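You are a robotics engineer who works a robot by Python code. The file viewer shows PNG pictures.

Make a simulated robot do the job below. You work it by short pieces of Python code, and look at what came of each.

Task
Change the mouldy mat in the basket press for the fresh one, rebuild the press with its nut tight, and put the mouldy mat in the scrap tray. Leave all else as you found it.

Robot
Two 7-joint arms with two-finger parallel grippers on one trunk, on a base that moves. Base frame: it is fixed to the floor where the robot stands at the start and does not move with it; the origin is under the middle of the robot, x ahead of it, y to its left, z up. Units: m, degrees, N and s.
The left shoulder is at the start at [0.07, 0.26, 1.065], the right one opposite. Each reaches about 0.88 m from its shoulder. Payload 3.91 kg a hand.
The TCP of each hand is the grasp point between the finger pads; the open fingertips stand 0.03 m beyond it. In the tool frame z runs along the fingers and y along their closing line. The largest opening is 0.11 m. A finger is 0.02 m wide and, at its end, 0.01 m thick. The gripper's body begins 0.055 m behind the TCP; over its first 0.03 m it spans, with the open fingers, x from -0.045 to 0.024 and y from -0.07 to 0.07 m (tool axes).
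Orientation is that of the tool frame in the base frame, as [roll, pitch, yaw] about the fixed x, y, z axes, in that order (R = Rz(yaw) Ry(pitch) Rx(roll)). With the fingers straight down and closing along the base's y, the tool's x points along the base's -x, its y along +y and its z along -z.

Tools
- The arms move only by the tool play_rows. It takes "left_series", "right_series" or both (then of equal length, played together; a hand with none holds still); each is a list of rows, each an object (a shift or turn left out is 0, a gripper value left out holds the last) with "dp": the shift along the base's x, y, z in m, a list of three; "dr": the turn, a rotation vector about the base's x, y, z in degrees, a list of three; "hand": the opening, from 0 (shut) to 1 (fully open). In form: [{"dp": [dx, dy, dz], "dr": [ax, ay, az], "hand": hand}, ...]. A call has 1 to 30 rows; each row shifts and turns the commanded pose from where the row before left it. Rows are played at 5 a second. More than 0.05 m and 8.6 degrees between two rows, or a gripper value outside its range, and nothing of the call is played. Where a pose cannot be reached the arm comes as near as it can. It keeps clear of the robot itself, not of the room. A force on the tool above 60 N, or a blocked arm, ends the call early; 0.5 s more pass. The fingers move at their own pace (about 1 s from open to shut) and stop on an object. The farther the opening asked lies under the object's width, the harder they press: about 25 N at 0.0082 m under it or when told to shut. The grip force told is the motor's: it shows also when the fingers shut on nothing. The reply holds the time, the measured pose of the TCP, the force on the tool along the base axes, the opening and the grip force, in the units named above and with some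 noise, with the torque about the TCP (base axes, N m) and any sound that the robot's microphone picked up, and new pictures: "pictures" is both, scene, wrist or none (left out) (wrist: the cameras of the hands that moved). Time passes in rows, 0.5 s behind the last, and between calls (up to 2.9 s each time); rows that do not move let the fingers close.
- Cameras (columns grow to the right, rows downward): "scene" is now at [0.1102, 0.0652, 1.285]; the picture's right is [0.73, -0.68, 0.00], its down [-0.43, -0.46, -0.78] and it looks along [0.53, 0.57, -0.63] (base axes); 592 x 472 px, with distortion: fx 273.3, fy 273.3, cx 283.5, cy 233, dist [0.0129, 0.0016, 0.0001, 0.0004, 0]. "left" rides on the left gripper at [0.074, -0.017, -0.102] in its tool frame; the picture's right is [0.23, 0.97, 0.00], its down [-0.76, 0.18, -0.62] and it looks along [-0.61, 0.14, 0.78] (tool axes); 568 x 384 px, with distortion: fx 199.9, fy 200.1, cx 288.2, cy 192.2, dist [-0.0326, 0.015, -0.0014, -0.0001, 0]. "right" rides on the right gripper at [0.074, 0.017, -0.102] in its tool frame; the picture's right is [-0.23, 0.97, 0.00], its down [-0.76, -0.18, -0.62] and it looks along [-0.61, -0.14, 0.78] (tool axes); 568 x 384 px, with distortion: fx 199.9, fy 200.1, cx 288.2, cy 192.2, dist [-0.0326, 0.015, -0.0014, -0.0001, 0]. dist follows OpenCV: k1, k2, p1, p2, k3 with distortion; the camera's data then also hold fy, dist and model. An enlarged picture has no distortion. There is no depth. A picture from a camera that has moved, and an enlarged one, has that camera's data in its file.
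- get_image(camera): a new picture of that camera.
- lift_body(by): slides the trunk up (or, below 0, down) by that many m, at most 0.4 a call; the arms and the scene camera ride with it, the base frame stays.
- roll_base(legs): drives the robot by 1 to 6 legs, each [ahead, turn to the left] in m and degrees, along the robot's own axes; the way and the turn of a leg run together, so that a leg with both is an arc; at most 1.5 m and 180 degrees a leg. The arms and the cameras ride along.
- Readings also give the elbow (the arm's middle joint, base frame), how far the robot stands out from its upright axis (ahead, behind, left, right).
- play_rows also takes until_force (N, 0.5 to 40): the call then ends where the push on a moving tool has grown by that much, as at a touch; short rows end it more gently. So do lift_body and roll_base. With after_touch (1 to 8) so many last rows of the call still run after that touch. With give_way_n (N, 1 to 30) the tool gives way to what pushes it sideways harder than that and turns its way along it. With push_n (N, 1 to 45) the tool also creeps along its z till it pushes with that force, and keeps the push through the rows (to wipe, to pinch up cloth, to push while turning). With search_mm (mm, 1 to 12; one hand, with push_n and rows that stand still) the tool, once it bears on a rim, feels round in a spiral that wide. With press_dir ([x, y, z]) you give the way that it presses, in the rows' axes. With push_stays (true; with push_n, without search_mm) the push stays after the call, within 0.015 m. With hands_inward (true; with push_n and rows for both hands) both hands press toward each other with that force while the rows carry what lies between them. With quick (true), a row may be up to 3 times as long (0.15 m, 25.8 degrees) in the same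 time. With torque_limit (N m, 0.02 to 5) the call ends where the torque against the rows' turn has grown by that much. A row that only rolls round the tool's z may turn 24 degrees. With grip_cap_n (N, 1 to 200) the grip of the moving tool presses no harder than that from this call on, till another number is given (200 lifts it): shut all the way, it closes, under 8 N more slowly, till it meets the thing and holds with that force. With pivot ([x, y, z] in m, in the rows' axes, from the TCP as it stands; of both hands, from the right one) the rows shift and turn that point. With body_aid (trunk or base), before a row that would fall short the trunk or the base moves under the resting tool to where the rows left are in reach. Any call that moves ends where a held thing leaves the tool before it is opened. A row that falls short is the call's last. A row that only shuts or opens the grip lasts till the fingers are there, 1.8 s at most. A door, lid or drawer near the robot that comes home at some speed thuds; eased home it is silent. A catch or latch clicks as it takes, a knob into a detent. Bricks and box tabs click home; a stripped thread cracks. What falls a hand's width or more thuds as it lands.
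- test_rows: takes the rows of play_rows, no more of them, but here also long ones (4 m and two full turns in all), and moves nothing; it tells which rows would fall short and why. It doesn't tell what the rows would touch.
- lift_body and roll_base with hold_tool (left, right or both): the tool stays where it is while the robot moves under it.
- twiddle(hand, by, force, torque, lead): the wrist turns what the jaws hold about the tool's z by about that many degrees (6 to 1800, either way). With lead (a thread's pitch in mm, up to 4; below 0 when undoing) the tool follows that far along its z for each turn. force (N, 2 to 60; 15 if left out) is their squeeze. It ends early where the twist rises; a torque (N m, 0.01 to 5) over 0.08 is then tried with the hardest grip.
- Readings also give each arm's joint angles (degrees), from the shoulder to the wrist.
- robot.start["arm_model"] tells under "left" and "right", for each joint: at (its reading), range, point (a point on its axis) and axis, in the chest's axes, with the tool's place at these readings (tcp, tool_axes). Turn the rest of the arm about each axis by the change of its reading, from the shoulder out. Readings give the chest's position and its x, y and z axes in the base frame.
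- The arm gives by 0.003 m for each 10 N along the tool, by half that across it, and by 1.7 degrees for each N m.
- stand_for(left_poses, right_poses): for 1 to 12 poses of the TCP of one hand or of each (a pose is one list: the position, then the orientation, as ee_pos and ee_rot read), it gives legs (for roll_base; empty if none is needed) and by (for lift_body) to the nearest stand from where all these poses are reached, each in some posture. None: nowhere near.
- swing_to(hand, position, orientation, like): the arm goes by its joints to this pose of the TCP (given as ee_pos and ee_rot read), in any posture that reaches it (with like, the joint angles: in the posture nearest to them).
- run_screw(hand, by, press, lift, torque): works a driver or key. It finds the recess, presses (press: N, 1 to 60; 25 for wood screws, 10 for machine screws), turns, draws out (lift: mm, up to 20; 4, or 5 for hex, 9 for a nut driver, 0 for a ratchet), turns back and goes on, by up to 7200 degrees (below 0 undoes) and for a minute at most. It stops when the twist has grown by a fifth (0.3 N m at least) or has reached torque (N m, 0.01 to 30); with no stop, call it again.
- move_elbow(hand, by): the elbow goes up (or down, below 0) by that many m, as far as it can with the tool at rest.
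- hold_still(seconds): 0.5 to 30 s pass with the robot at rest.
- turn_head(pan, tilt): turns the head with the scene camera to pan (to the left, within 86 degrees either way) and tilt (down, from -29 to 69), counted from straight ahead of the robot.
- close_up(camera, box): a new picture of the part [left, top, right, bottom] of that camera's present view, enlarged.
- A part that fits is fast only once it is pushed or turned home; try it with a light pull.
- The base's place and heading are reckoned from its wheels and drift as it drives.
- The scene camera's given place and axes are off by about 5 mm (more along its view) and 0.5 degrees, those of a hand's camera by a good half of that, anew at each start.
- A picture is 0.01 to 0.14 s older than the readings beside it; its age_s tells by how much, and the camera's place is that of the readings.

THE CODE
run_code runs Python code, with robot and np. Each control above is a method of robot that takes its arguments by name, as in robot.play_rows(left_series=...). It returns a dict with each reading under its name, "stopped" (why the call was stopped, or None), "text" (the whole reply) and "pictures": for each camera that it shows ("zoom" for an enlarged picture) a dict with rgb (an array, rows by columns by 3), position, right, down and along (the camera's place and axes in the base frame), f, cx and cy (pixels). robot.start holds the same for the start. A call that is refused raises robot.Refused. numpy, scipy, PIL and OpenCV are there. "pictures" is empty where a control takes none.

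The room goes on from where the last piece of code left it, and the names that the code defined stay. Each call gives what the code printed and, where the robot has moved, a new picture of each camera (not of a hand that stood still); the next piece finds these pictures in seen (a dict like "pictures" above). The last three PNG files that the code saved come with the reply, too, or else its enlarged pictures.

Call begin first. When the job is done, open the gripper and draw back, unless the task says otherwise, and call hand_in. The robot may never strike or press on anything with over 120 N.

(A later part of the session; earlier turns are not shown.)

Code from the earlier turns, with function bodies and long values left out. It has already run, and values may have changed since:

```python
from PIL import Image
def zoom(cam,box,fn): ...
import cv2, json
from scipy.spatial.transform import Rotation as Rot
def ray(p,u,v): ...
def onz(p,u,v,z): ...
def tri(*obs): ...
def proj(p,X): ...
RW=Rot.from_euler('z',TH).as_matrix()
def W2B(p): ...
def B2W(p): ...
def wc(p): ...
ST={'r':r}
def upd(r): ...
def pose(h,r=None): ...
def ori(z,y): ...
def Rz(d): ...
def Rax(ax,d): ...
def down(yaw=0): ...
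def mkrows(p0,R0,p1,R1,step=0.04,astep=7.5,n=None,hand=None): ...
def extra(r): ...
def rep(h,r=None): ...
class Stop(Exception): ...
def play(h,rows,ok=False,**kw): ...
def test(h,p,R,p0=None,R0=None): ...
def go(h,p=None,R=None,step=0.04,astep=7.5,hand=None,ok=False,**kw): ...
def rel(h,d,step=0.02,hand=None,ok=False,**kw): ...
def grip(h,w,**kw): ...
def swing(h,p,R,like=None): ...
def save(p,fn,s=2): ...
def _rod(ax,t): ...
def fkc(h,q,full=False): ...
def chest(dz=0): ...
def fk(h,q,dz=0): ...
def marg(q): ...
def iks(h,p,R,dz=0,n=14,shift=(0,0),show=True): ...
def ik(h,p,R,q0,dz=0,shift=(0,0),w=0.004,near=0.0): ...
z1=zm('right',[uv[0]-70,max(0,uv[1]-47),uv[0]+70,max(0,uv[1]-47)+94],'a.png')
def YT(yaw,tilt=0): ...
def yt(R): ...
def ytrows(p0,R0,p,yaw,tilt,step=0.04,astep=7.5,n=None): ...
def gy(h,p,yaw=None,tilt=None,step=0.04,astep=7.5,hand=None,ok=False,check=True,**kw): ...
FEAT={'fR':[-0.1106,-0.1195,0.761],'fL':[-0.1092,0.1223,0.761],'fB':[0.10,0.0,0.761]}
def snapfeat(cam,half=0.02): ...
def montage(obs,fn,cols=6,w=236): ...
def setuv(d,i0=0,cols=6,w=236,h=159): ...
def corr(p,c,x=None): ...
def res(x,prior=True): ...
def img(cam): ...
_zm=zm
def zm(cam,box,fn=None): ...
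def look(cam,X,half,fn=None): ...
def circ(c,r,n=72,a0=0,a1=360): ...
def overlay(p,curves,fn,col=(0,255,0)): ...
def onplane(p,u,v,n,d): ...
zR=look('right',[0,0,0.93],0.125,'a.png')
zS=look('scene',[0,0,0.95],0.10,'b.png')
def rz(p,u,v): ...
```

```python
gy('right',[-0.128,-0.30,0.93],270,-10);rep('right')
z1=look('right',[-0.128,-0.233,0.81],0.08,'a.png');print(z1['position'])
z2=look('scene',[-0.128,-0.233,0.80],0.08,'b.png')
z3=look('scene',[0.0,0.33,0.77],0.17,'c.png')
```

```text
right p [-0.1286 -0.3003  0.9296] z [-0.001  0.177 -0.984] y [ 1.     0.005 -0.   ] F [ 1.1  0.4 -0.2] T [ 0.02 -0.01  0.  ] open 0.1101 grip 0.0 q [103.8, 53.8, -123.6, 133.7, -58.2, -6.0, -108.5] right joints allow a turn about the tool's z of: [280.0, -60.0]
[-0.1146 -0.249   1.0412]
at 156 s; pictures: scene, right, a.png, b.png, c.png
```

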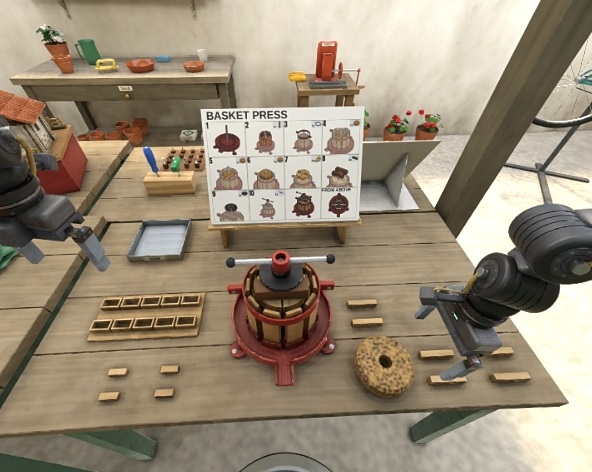

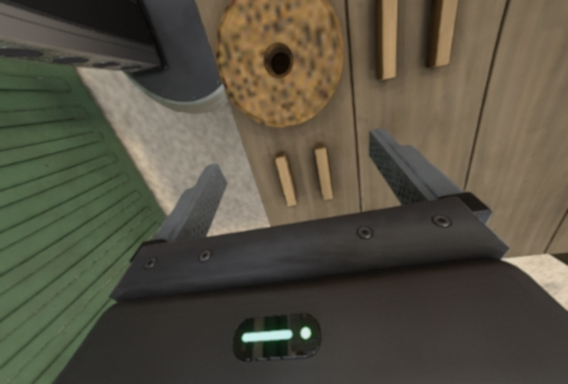

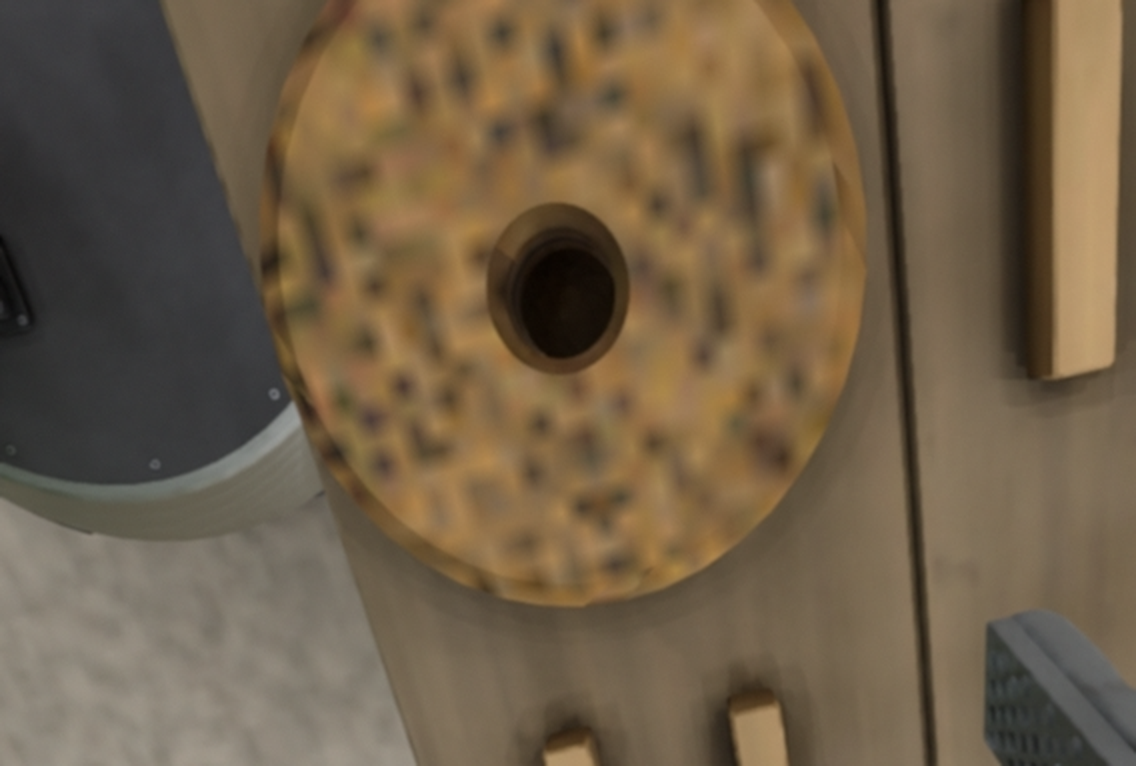

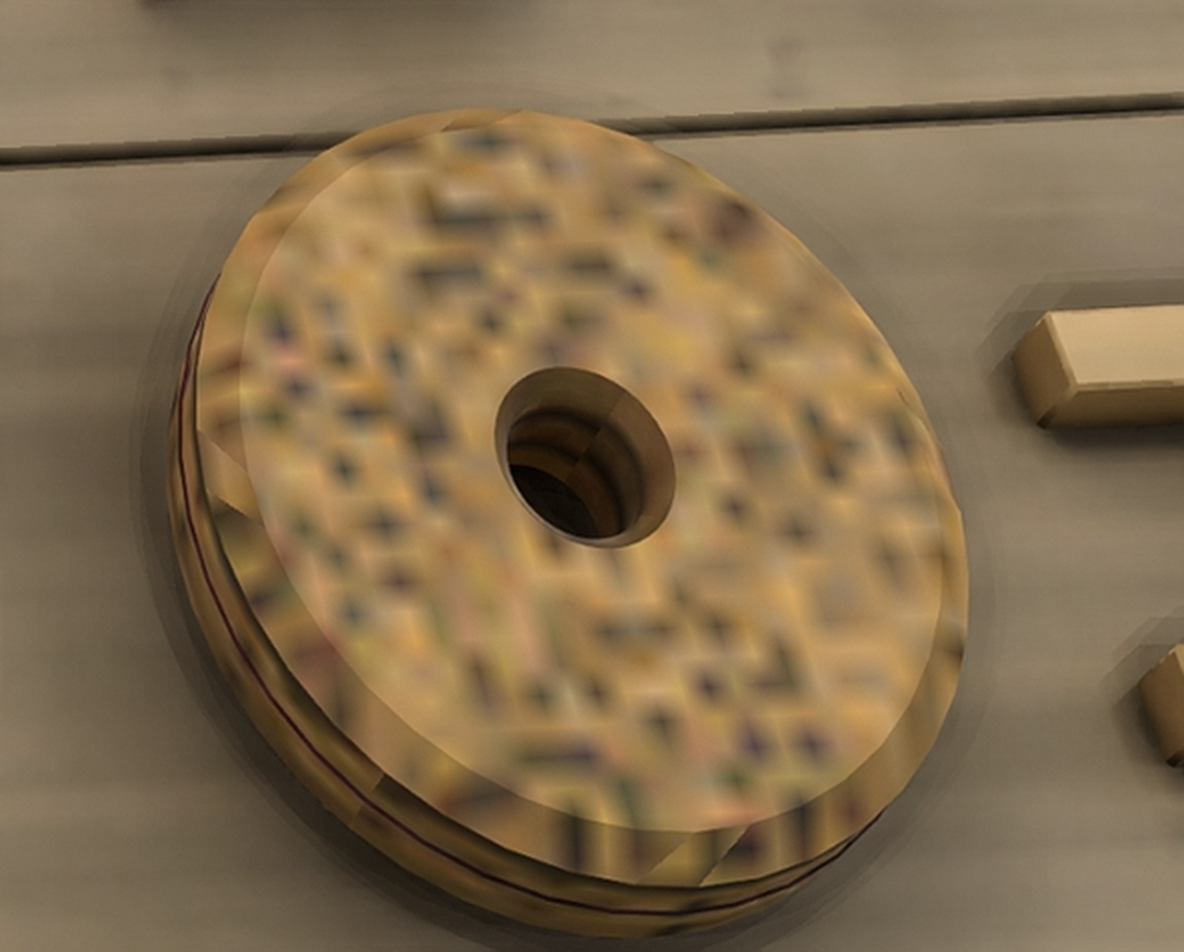

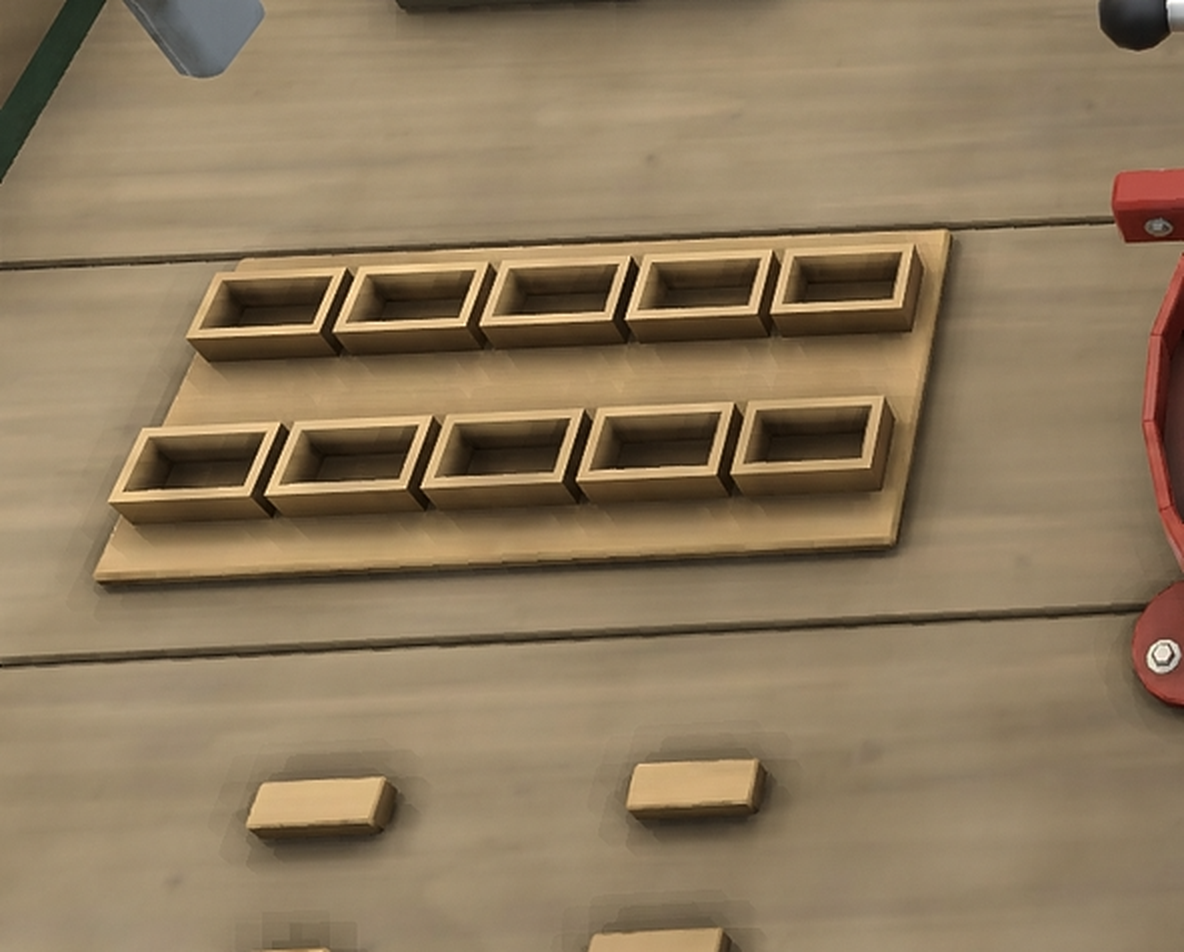

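```python
def fitc(p,pts,z):
    P=np.array([onz(p,u,v,z)[:2] for u,v in pts]);A=np.c_[2*P,np.ones(len(P))];x=np.linalg.lstsq(A,(P**2).sum(1),rcond=None)[0]
    return np.r_[x[:2],np.sqrt(x[2]+x[:2]@x[:2])]
c,e=tri((z1,558,288),(z2,585,457));print(c,e);zt_=c[2]
print('hole chamfer',fitc(z1,[(487,290),(555,203),(629,290),(558,374)],zt_))
print('hole',fitc(z1,[(508,293),(558,226),(617,293),(563,358)],zt_-.006))
print('outer',fitc(z1,[(260,240),(320,15),(866,240),(575,605),(810,452),(345,485),(800,10)],zt_-.006))
print('top face',fitc(z2,[(241,380),(480,130),(680,832),(940,580),(300,620),(780,250)],zt_))
print('outer',fitc(z2,[(197,400),(480,109),(690,886),(968,570),(270,660),(800,243)],zt_-.006))
for z in (zt_-.015,zt_-.02): print('line',fitc(z2,[(180,430),(230,640),(400,828),(670,912),(840,850)],z))
print('batten',tri((z1,729,702),(z2,1050,313)))
print('rack',[onz(z3,*uv,.782) for uv in [(733,470),(868,464),(884,396),(749,401),(109,500),(147,427),(770,304),(914,243)]])
print('rack inner',[onz(z3,*uv,.782) for uv in [(743,461),(861,456),(873,404),(756,408)]])
print('short',onz(z3,696,783,.77),onz(z3,318,802,.77))
```

```text
[-0.1285 -0.2249  0.8175] [0.0004, 0.0004]
hole chamfer [-0.1284 -0.2252  0.0143]
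hole [-0.128  -0.2251  0.0113]
outer [-0.1282 -0.2249  0.0618]
top face [-0.1294 -0.2242  0.0557]
outer [-0.1291 -0.2246  0.062 ]
line [-0.1306 -0.2227  0.0612]
line [-0.1289 -0.2245  0.0617]
batten (array([-0.1073, -0.3154,  0.8108]), [0.0014, 0.0014])
rack [array([-0.0039,  0.2761,  0.782 ]), array([-0.0039,  0.2287,  0.782 ]), array([0.0223, 0.2277, 0.782 ]), array([0.0226, 0.2765, 0.782 ]), array([-0.005 ,  0.4926,  0.782 ]), array([0.0224, 0.4913, 0.782 ]), array([0.0623, 0.2776, 0.782 ]), array([0.0866, 0.2277, 0.782 ])]
rack inner [array([-0.0007,  0.2733,  0.782 ]), array([-0.0007,  0.2317,  0.782 ]), array([0.0193, 0.2312, 0.782 ]), array([0.0197, 0.2733, 0.782 ])]
short [-0.1052  0.2679  0.77  ] [-0.1055  0.3879  0.77  ]
at 156 s; pictures: none, as the robot has not moved
```

```python
def FT(h,sec=0.8):
    r=upd(robot.hold_still(seconds=sec));return RW.T@np.array(r[h+'_contact_force']),RW.T@np.array(r[h+'_ft_torque'])
MF=np.array([-0.1285,-0.2249])
gy('right',[MF[0],MF[1]-0.044,0.88],270,0)
gy('right',[MF[0],MF[1]-0.044,0.865],270,0)
r=rel('right',[0,0,-0.053],step=0.005,until_force=4,ok=True);rep('right')
print(FT('right'))
if not r['stopped']:
    for w in(0.106,0.102,0.098):
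        grip('right',w);rep('right')
```

```text
right p [-0.1286 -0.2701  0.8135] z [ 0.002 -0.005 -1.   ] y [ 1.    -0.007  0.002] F [-0.2  0.7  0.1] T [-0.02 -0.02 -0.01] open 0.1101 grip 0.0 q [84.2, 37.8, -123.5, 122.6, -59.9, -23.1, -102.1] right joints allow a turn about the tool's z of: [270.0, -70.0]
(array([-0.4428, -0.0627,  0.3   ]), array([ 0.019 , -0.0063,  0.    ]))
right p [-0.129  -0.2698  0.8131] z [ 0.002 -0.005 -1.   ] y [ 1.    -0.007  0.002] F [ 0.2 -0.4  0.5] T [ 0.01 -0.    0.05] open 0.1061 grip 0.0 q [84.1, 37.8, -123.5, 122.6, -60.0, -23.1, -102.1] right joints allow a turn about the tool's z of: [270.0, -70.0]
right p [-0.1275 -0.2705  0.812 ] z [ 0.002 -0.005 -1.   ] y [ 1.    -0.007  0.002] F [ 0.6 -0.6 -0.5] T [-0.01 -0.01  0.01] open 0.1019 grip 0.1 q [84.1, 37.8, -123.5, 122.5, -60.0, -23.1, -102.1] right joints allow a turn about the tool's z of: [270.0, -70.0]
right p [-0.1274 -0.27    0.8128] z [ 0.002 -0.005 -1.   ] y [ 1.    -0.005  0.002] F [-0.1 -1.   0.3] T [0.01 0.04 0.04] open 0.0981 grip 0.1 q [84.2, 37.8, -123.5, 122.6, -60.0, -23.1, -102.1] right joints allow a turn about the tool's z of: [270.0, -70.0]
at 164 s; pictures: scene, right
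```

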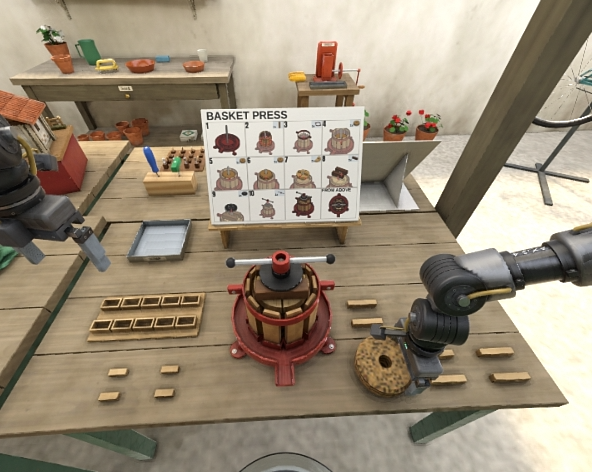

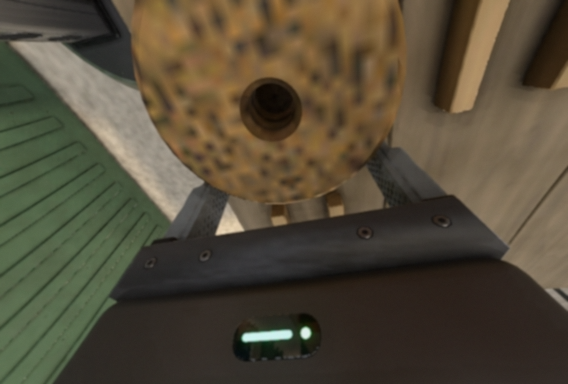

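```python
z1=zm('right',[150,40,450,240],'a.png')
p=img('right');print(onz(p,271,109,0.8175))
z2=look('scene',[-0.128,-0.233,0.80],0.08,'b.png')
```

```text
[-0.1272 -0.2247  0.8175]
at 164 s; pictures: a.png, b.png
```

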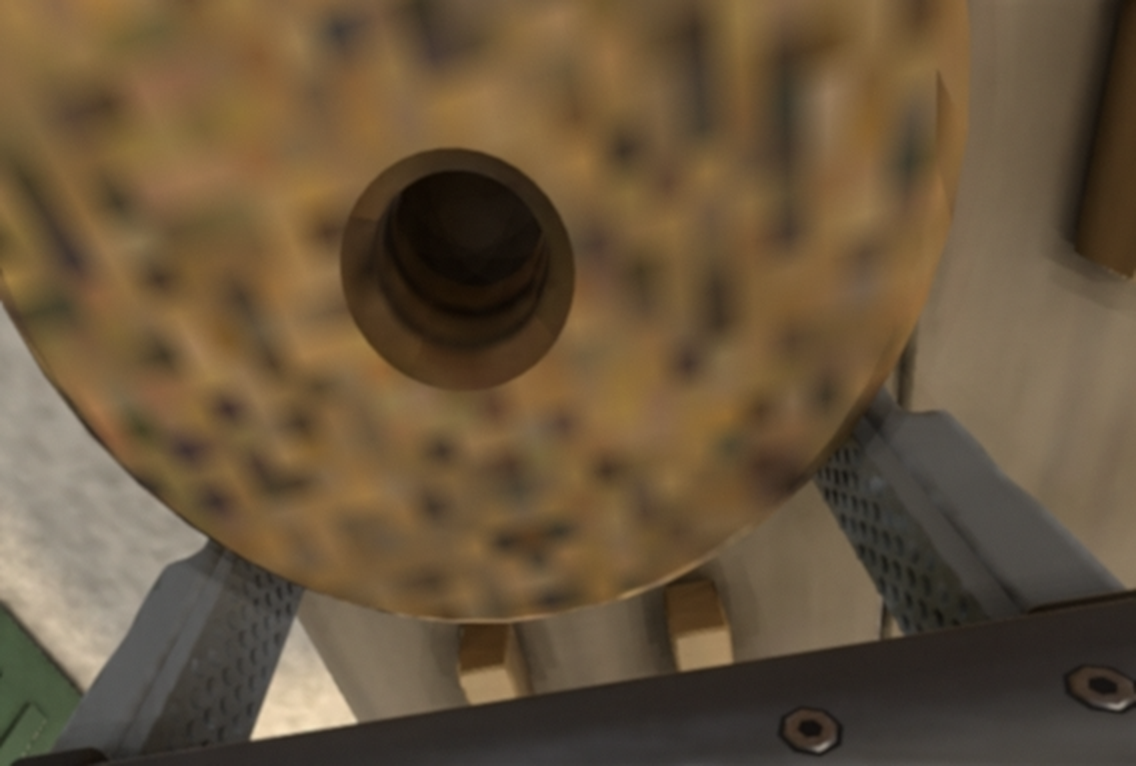

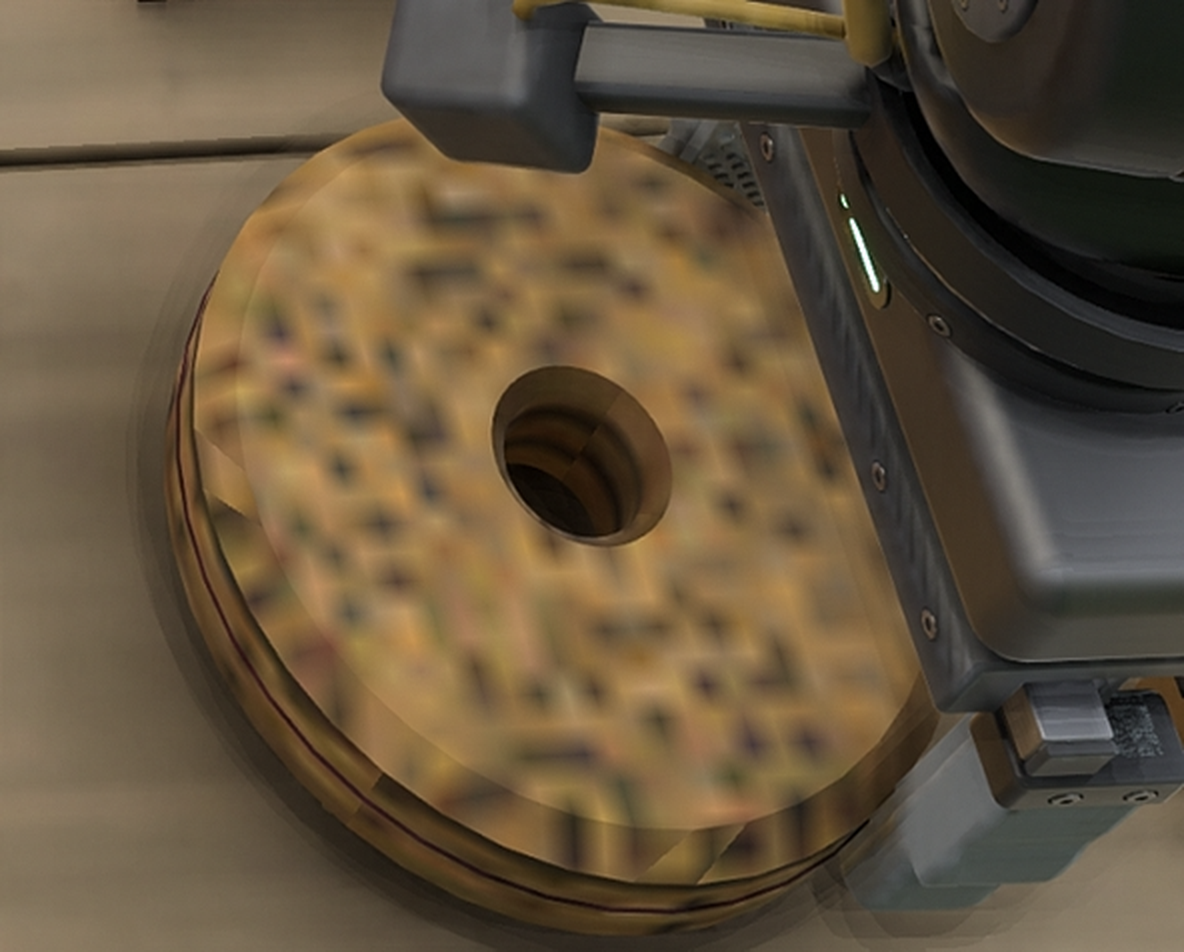

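```python
grip('right',0.11)
r=rel('right',[0,0.0075,0],step=0.002,until_force=2,ok=True);rep('right')
for w in(0.106,0.102,0.098,0.094):
    grip('right',w);rep('right')
z1=zm('right',[150,40,450,240],'a.png')
```

```text
right p [-0.1283 -0.2627  0.8125] z [ 0.002 -0.005 -1.   ] y [ 1.    -0.005  0.002] F [ 0.1 -0.   0.5] T [ 0.02  0.02 -0.02] open 0.1102 grip 0.1 q [84.0, 36.6, -123.2, 122.7, -60.4, -23.2, -100.6] right joints allow a turn about the tool's z of: [270.0, -70.0]
right p [-0.1284 -0.2626  0.8125] z [ 0.002 -0.005 -1.   ] y [ 1.    -0.005  0.002] F [-0.9 -0.9  0.7] T [-0.03 -0.17  0.04] open 0.1083 grip 5.9 q [84.0, 36.5, -123.2, 122.7, -60.5, -23.1, -100.6] right joints allow a turn about the tool's z of: [270.0, -70.0]
right p [-0.1283 -0.2626  0.8125] z [-0.    -0.005 -1.   ] y [ 1.    -0.005 -0.   ] F [-1.3 -0.7 -0.4] T [ 0.06 -0.06  0.06] open 0.1085 grip 19.7 q [84.0, 36.5, -123.2, 122.7, -60.5, -23.1, -100.6] right joints allow a turn about the tool's z of: [270.0, -70.0]
right p [-0.128  -0.2625  0.8125] z [-0.002 -0.005 -1.   ] y [ 1.    -0.007 -0.002] F [0.6 0.5 0.8] T [-0.13 -0.06  0.04] open 0.1084 grip 24.8 q [84.0, 36.4, -123.2, 122.7, -60.5, -23.1, -100.6] right joints allow a turn about the tool's z of: [270.0, -70.0]
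right p [-0.128  -0.2625  0.8126] z [-0.    -0.007 -1.   ] y [ 1.    -0.005 -0.   ] F [ 1.4 -0.   0.1] T [-0.08  0.08 -0.03] open 0.1084 grip 25.1 q [84.0, 36.4, -123.2, 122.7, -60.6, -23.2, -100.5] right joints allow a turn about the tool's z of: [270.0, -70.0]
at 168 s; pictures: scene, right, a.png
```

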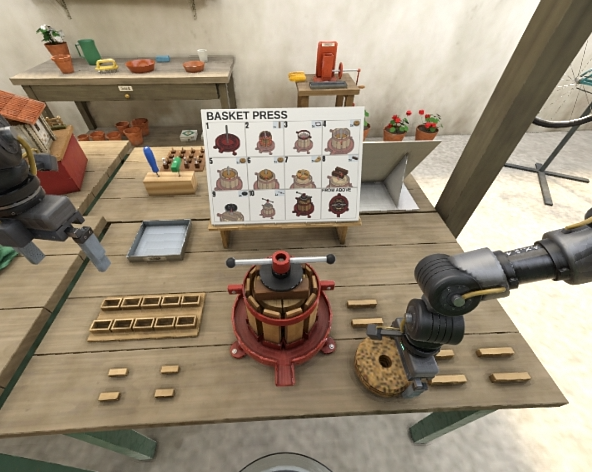

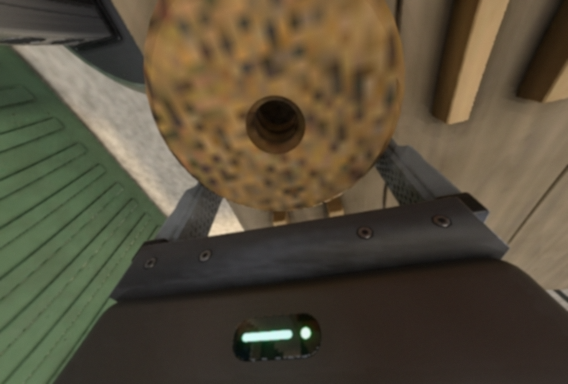

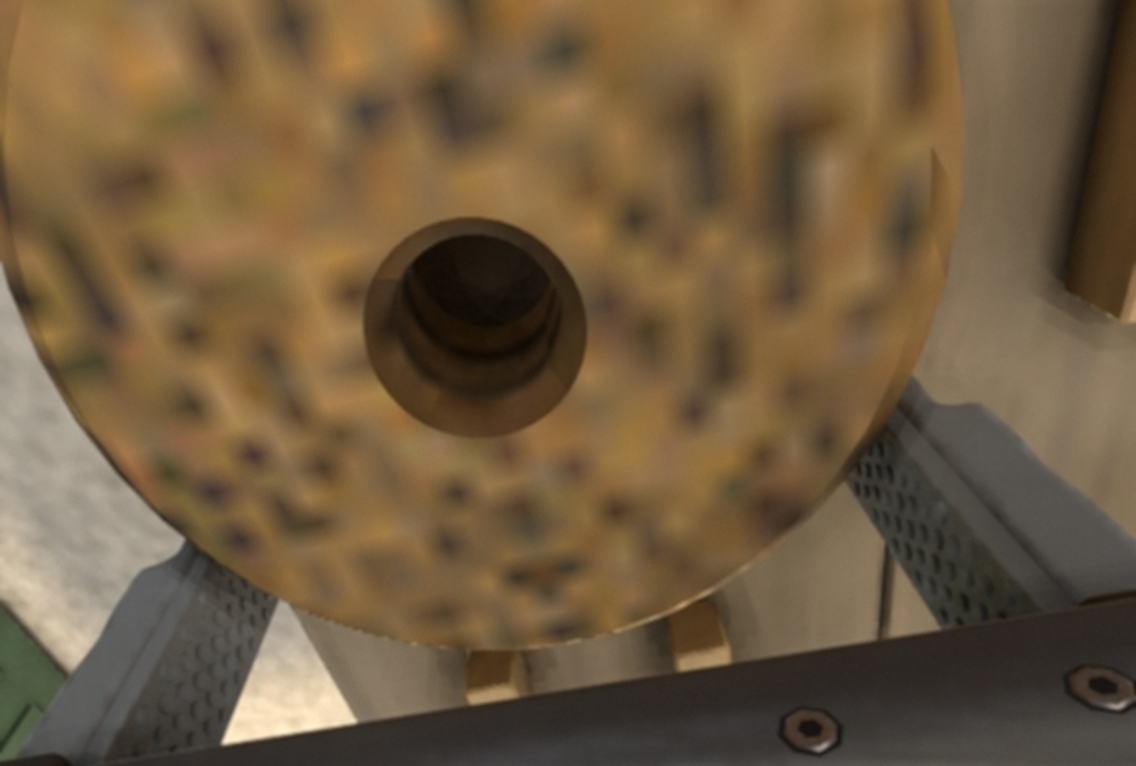

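```python
rel('right',[0,0,0.012],step=0.003);print(FT('right',3));rep('right')
z1=zm('right',[150,40,450,240],'a.png')
```

```text
(array([-0.1897,  0.0635, -3.7   ]), array([-0.1771, -0.0251,  0.01  ]))
right p [-0.1286 -0.2625  0.8238] z [-0.    -0.003 -1.   ] y [ 1.    -0.007  0.   ] F [-0.2  0.1 -3.7] T [-0.18 -0.03  0.01] open 0.1084 grip 24.7 q [86.2, 36.4, -123.7, 124.5, -61.0, -22.1, -98.8]
at 172 s; pictures: scene, right, a.png
```

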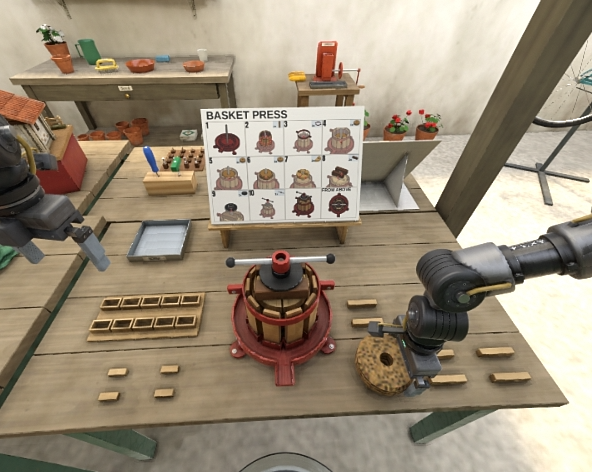

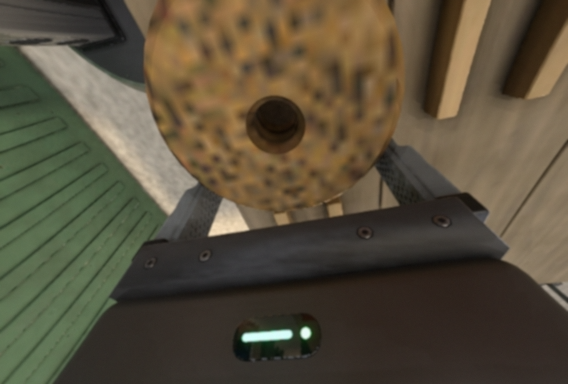

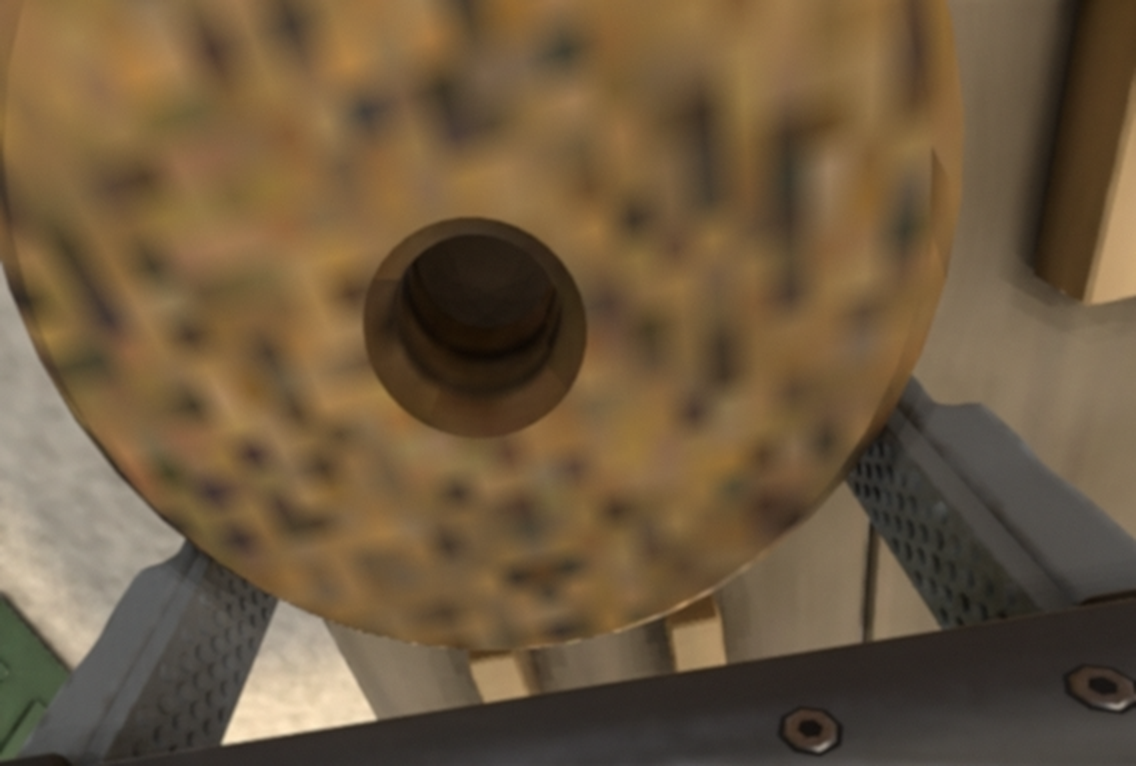

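```python
rel('right',[0,0,-0.0115],step=0.002);print(FT('right'));
grip('right',0.11)
rel('right',[0,-0.012,0],step=0.004)
gy('right',[MF[0],MF[1]-0.05,0.92],270,0)
gy('right',[-0.07,-0.24,1.12],200,0)
gy('right',[0,0,1.12],90,0,hand=0.06);rep('right')
print(FT('right',1.5))
z1=look('right',[0,0,1.03],0.06,'a.png')
```

```text
(array([-0.252 ,  0.8225, -3.8   ]), array([-0.1645, -0.0188,  0.    ]))
right p [0.0005 0.0019 1.1176] z [-0.  0. -1.] y [-1.     0.005  0.   ] F [-0.6  1.3  0. ] T [ 0.03 -0.01  0.02] open 0.0597 grip 0.1 q [121.7, -2.4, -108.2, 91.6, -69.4, 31.2, 92.4] right joints allow a turn about the tool's z of: [80.0, -260.0]
(array([-0.9184, -1.169 ,  1.1   ]), array([0.0221, 0.0031, 0.02  ]))
at 185 s; pictures: scene, right, a.png
```

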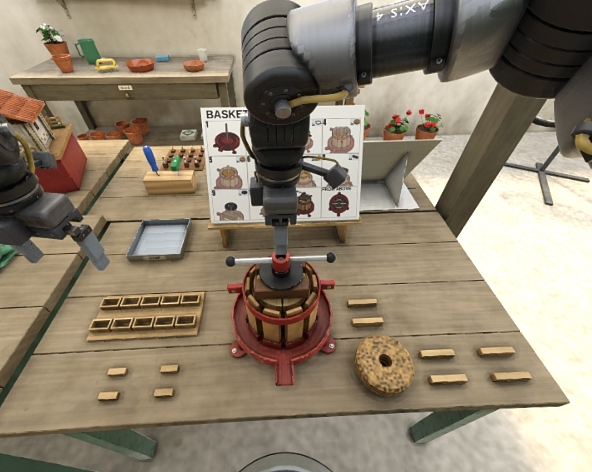

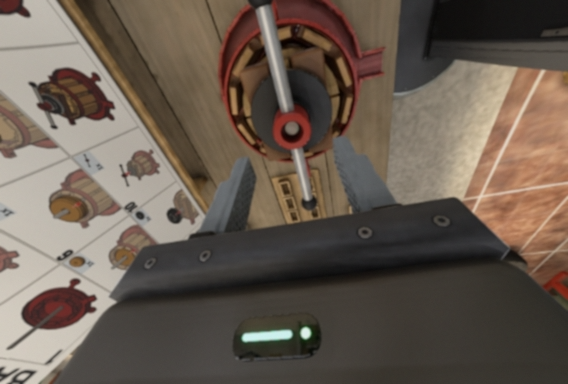

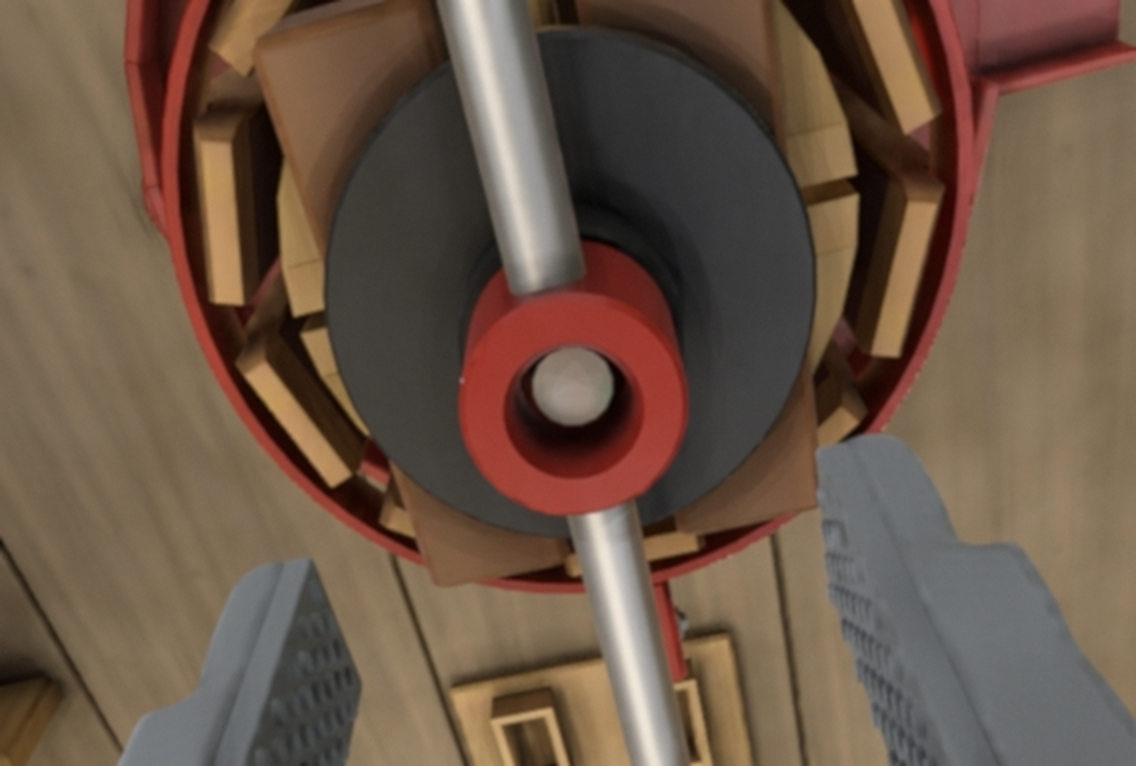

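```python
def settle(sec=0.5): return upd(robot.hold_still(seconds=sec))
def fine(h,p,yaw=None,tilt=0,tol=0.0005,n=2,**kw):
    r=gy(h,p,yaw,tilt,**kw)
    for i in range(n):
        settle();p0,R0=pose(h);yy=yt(R0)[0] if yaw is None else yaw
        if np.linalg.norm(p0-p)<tol and np.degrees(Rot.from_matrix(R0@YT(yy,tilt).T).magnitude())<0.35: break
        play(h,mkrows(p0,R0,p,YT(yy,tilt),n=1))
    return ST['r']
print(onz(z1,573,403,1.0378),onplane(z1,572,386,[0,1,0],0))
fine('right',[0,0,1.075],90)
r=rel('right',[0,0,-0.0335],step=0.005,until_force=4,ok=True);rep('right')
F0,T0=FT('right');print(F0,T0)
grip('right',0.0);print(FT('right'));rep('right')
for i in range(4):
    r=play('right',[{'dr':[0,0,1.5]}]*2,ok=True);print(yt(pose('right')[1]),FT('right',.5),r['right_opening'],extra(r))
```

```text
[-0.0001 -0.0011  1.0378] [0.0002 0.     1.0276]
right p [ 0.0001 -0.0004  1.042 ] z [ 0.  0. -1.] y [-1.    -0.005 -0.   ] F [ 0.5 -0.5  0.2] T [0.02 0.03 0.01] open 0.0597 grip 0.1 q [113.4, -2.7, -110.6, 93.9, -66.8, 21.8, 94.0] right joints allow a turn about the tool's z of: [80.0, -250.0]
[-0.0011 -0.9487  0.1   ] [0.0032 0.0095 0.03  ]
(array([ 1.7063, -1.2036,  0.5   ]), array([-0.0284,  0.0095, -0.01  ]))
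right p [ 0.0009 -0.0017  1.0422] z [ 0.     0.002 -1.   ] y [-1.     0.003 -0.   ] F [ 1.7 -1.2  0.5] T [-0.03  0.01 -0.01] open 0.0339 grip 25.5 q [113.3, -2.6, -110.5, 94.0, -66.9, 21.7, 94.4]
(np.float64(92.20000000000002), np.float64(2.6223368748503665e-17)) (array([ 3.225 , -0.4464,  1.    ]), array([ 0.0665,  0.041 , -0.38  ])) 0.0339 ["right joints allow a turn about the tool's z of: [80.0, -250.0]"]
(np.float64(95.90000000000002), np.float64(9.831317772945999e-31)) (array([ 2.5926, -0.4457, -0.1   ]), array([-0.0446, -0.3225, -0.07  ])) 0.0339 ["right joints allow a turn about the tool's z of: [90.0, -240.0]"]
(np.float64(98.9), np.float64(6.268199748363426e-31)) (array([ 4.9316, -1.3338,  4.6   ]), array([0.0604, 0.2434, 0.07  ])) 0.034 ["right joints allow a turn about the tool's z of: [90.0, -240.0]"]
(np.float64(101.99999999999999), np.float64(-0.09999999999999999)) (array([ 4.1416, -0.8585,  0.3   ]), array([ 0.041 , -0.0665, -0.03  ])) 0.0342 ["right joints allow a turn about the tool's z of: [90.0, -240.0]"]
at 197 s; pictures: scene, right
```

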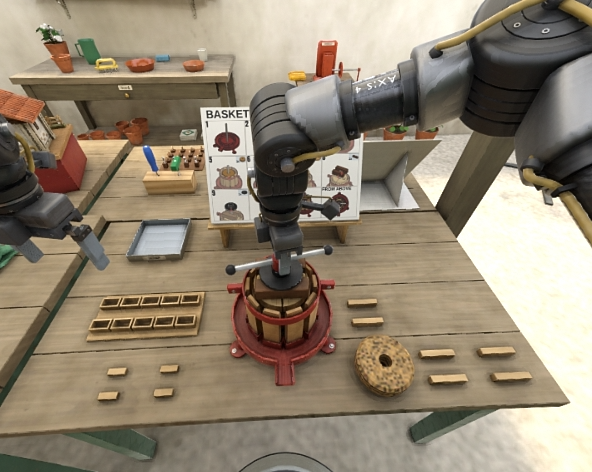

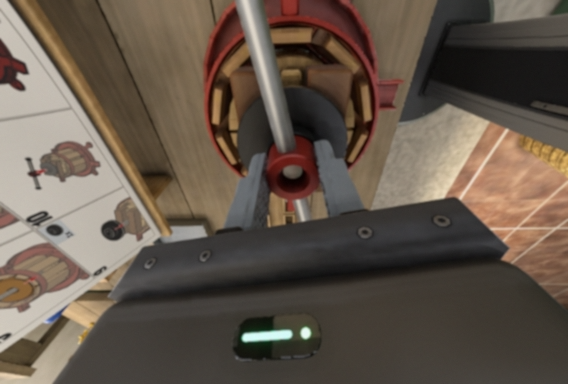

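```python
def turn(h,deg,dz=0,astep=7.5,**kw):
    n=int(np.ceil(abs(deg)/astep));return play(h,[{'dr':[0,0,deg/n],'dp':[0,0,dz/n]}]*n,**kw)
for k in range(4):
    turn('right',42,0.0003);F,T=FT('right',.6);print(pose('right')[0],round(yt(pose('right')[1])[0],1),F.round(1),T.round(2),ST['r']['right_opening'])
rep('right')
z1=look('right',[0,0,1.03],0.04,'a.png')
z2=look('scene',[0,0,1.02],0.10,'b.png')
```

```text
[0.0003 0.0001 1.0429] 143.8 [3.4 2.  3.8] [-0.    0.09 -0.02] 0.0342
[0.0004 0.0007 1.0436] 186.0 [5.1 1.9 2.7] [ 0.01 -0.41 -0.07] 0.0342
[0.0009 0.0014 1.0433] 228.0 [5.6 3.7 6.6] [-0.14  0.03  0.01] 0.0342
[0.0001 0.0021 1.0448] 269.8 [3.6 3.9 6.6] [-0.21  0.03 -0.06] 0.0342
right p [0.0001 0.0021 1.0448] z [-0.002  0.009 -1.   ] y [ 1.    -0.003 -0.002] F [3.6 3.9 6.6] T [-0.21  0.03 -0.06] open 0.0342 grip 25.4 q [123.8, -7.3, -126.9, 97.0, -44.6, 28.5, -77.5]
at 206 s; pictures: scene, right, a.png, b.png
```

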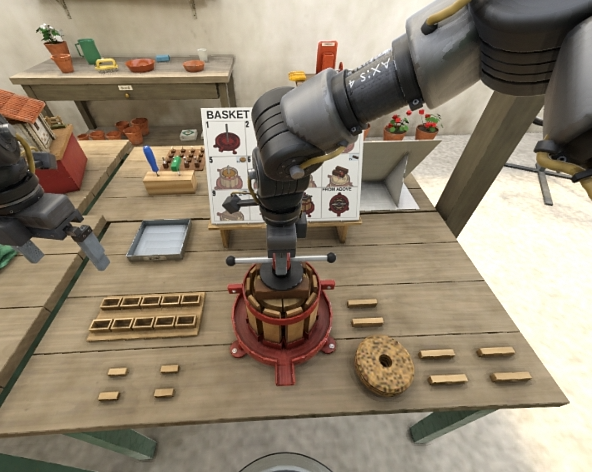

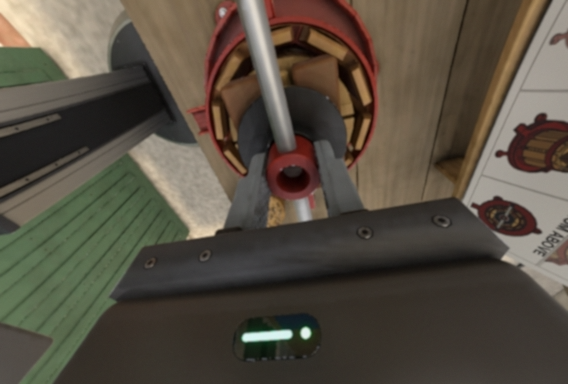

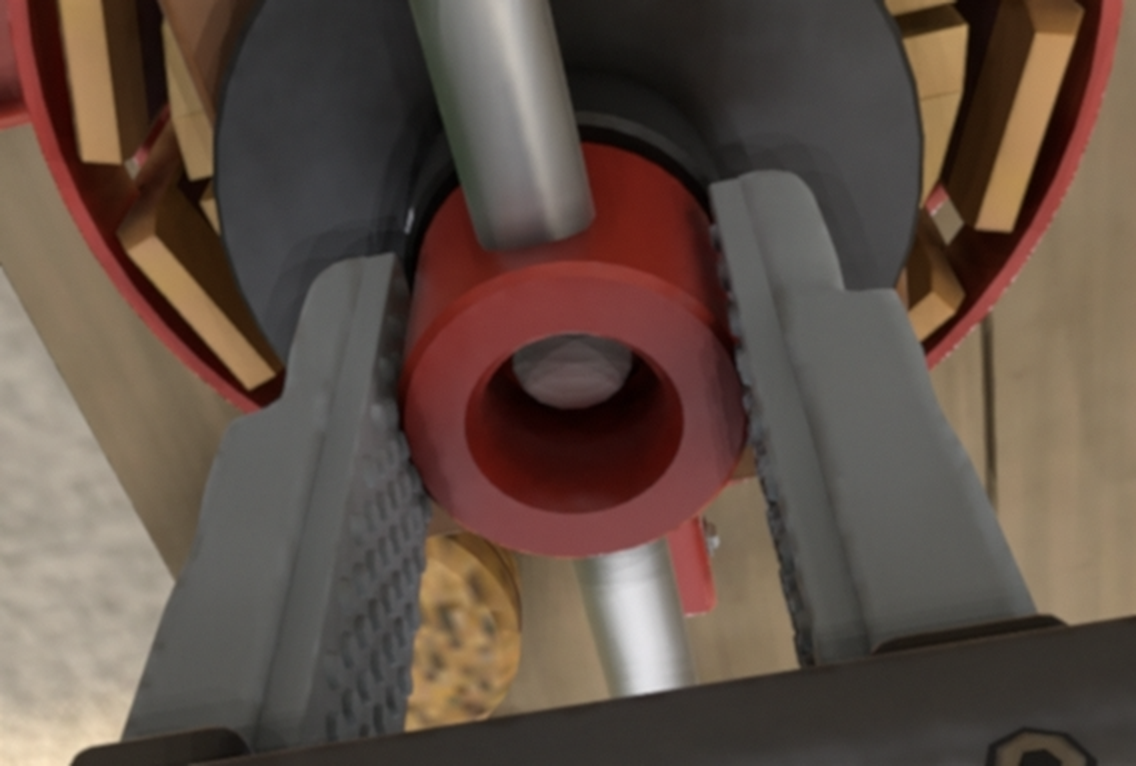

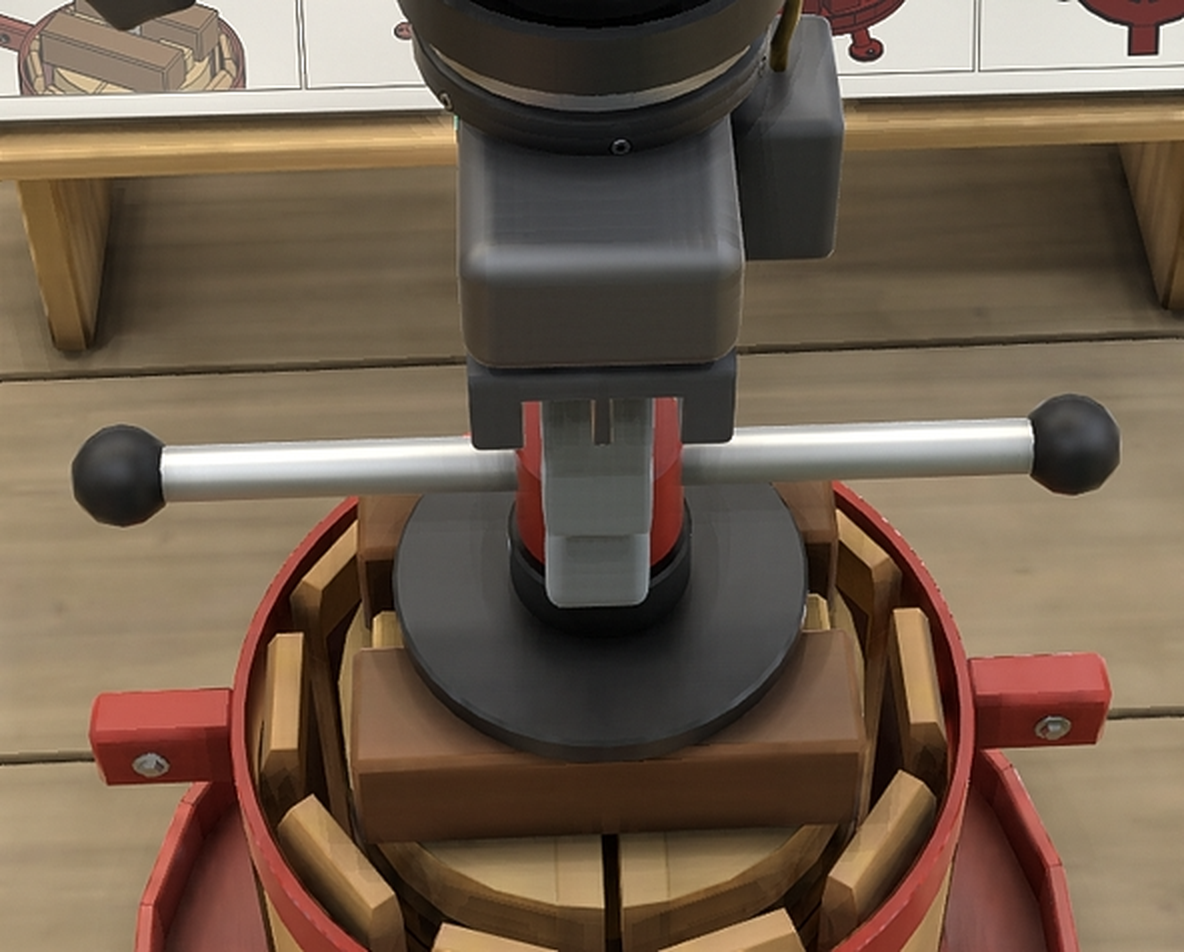

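```python
def regrip_nut(z,yaw):
    grip('right',0.052)
    rel('right',[0,0,0.034],step=0.017)
    settle();p0,R0=pose('right');y0=yt(R0)[0]
    gy('right',[0,0,z+0.032],yaw,0,astep=8.4)
    fine('right',[0,0,z+0.032],yaw,0)
    r=rel('right',[0,0,-0.032],step=0.005,until_force=5,ok=True)
    if r['stopped']: rep('right');raise Stop('touch')
    grip('right',0)
zn=1.0448
for k in range(4):
    regrip_nut(zn,90)
    a=pose('right')[0];Fa,Ta=FT('right',.5)
    turn('right',180,0.0028);F,T=FT('right',.8);b=pose('right')[0]
    print(k,a,Fa.round(1),b,round(yt(pose('right')[1])[0],1),F.round(1),T.round(2),ST['r']['right_opening'],extra(ST['r']))
    rel('right',[0,0,0.002]);F,T=FT('right',.6);print('   pull',F.round(1),pose('right')[0]);rel('right',[0,0,-0.002])
    zn=b[2]
    if F[2]>-4: break
z1=look('right',[0,0,1.04],0.04,'a.png')
z2=look('scene',[0,0,1.02],0.10,'b.png')
```

```text
0 [-0.0006 -0.0013  1.0442] [ 1.8 -0.4  0.2] [-0.0003  0.0017  1.0461] 270.1 [ 2.9  5.4 -2.8] [-0.2  -0.09 -0.05] 0.0338 []
   pull [ 4.5  4.2 -6. ] [-0.0003  0.0017  1.0461]
1 [0.001  0.0003 1.0457] [-3.1  0.6  0.2] [0.0013 0.0012 1.0464] 270.5 [ 1.1  4.4 -2.5] [-0.21 -0.08  0.03] 0.0343 []
   pull [ 0.5  4.5 -7.4] [0.0013 0.0012 1.0464]
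2 [-0.0005  0.0007  1.0451] [ 2.5 -1.1  1.4] [0.0001 0.001  1.0471] 269.9 [-0.5  0.4 -1.4] [-0.21 -0.    0.04] 0.0341 []
   pull [-1.2 -0.2 -8.2] [0.0001 0.001  1.0471]
3 [ 0.0007 -0.0009  1.0458] [-0.  -0.6 -0.5] [0.0007 0.0032 1.0471] 270.5 [ 1.3  8.  -1.7] [-0.05 -0.    0.01] 0.0341 []
   pull [ 0.3  8.8 -6.4] [0.0008 0.0031 1.0471]
at 289 s; pictures: scene, right, a.png, b.png
```

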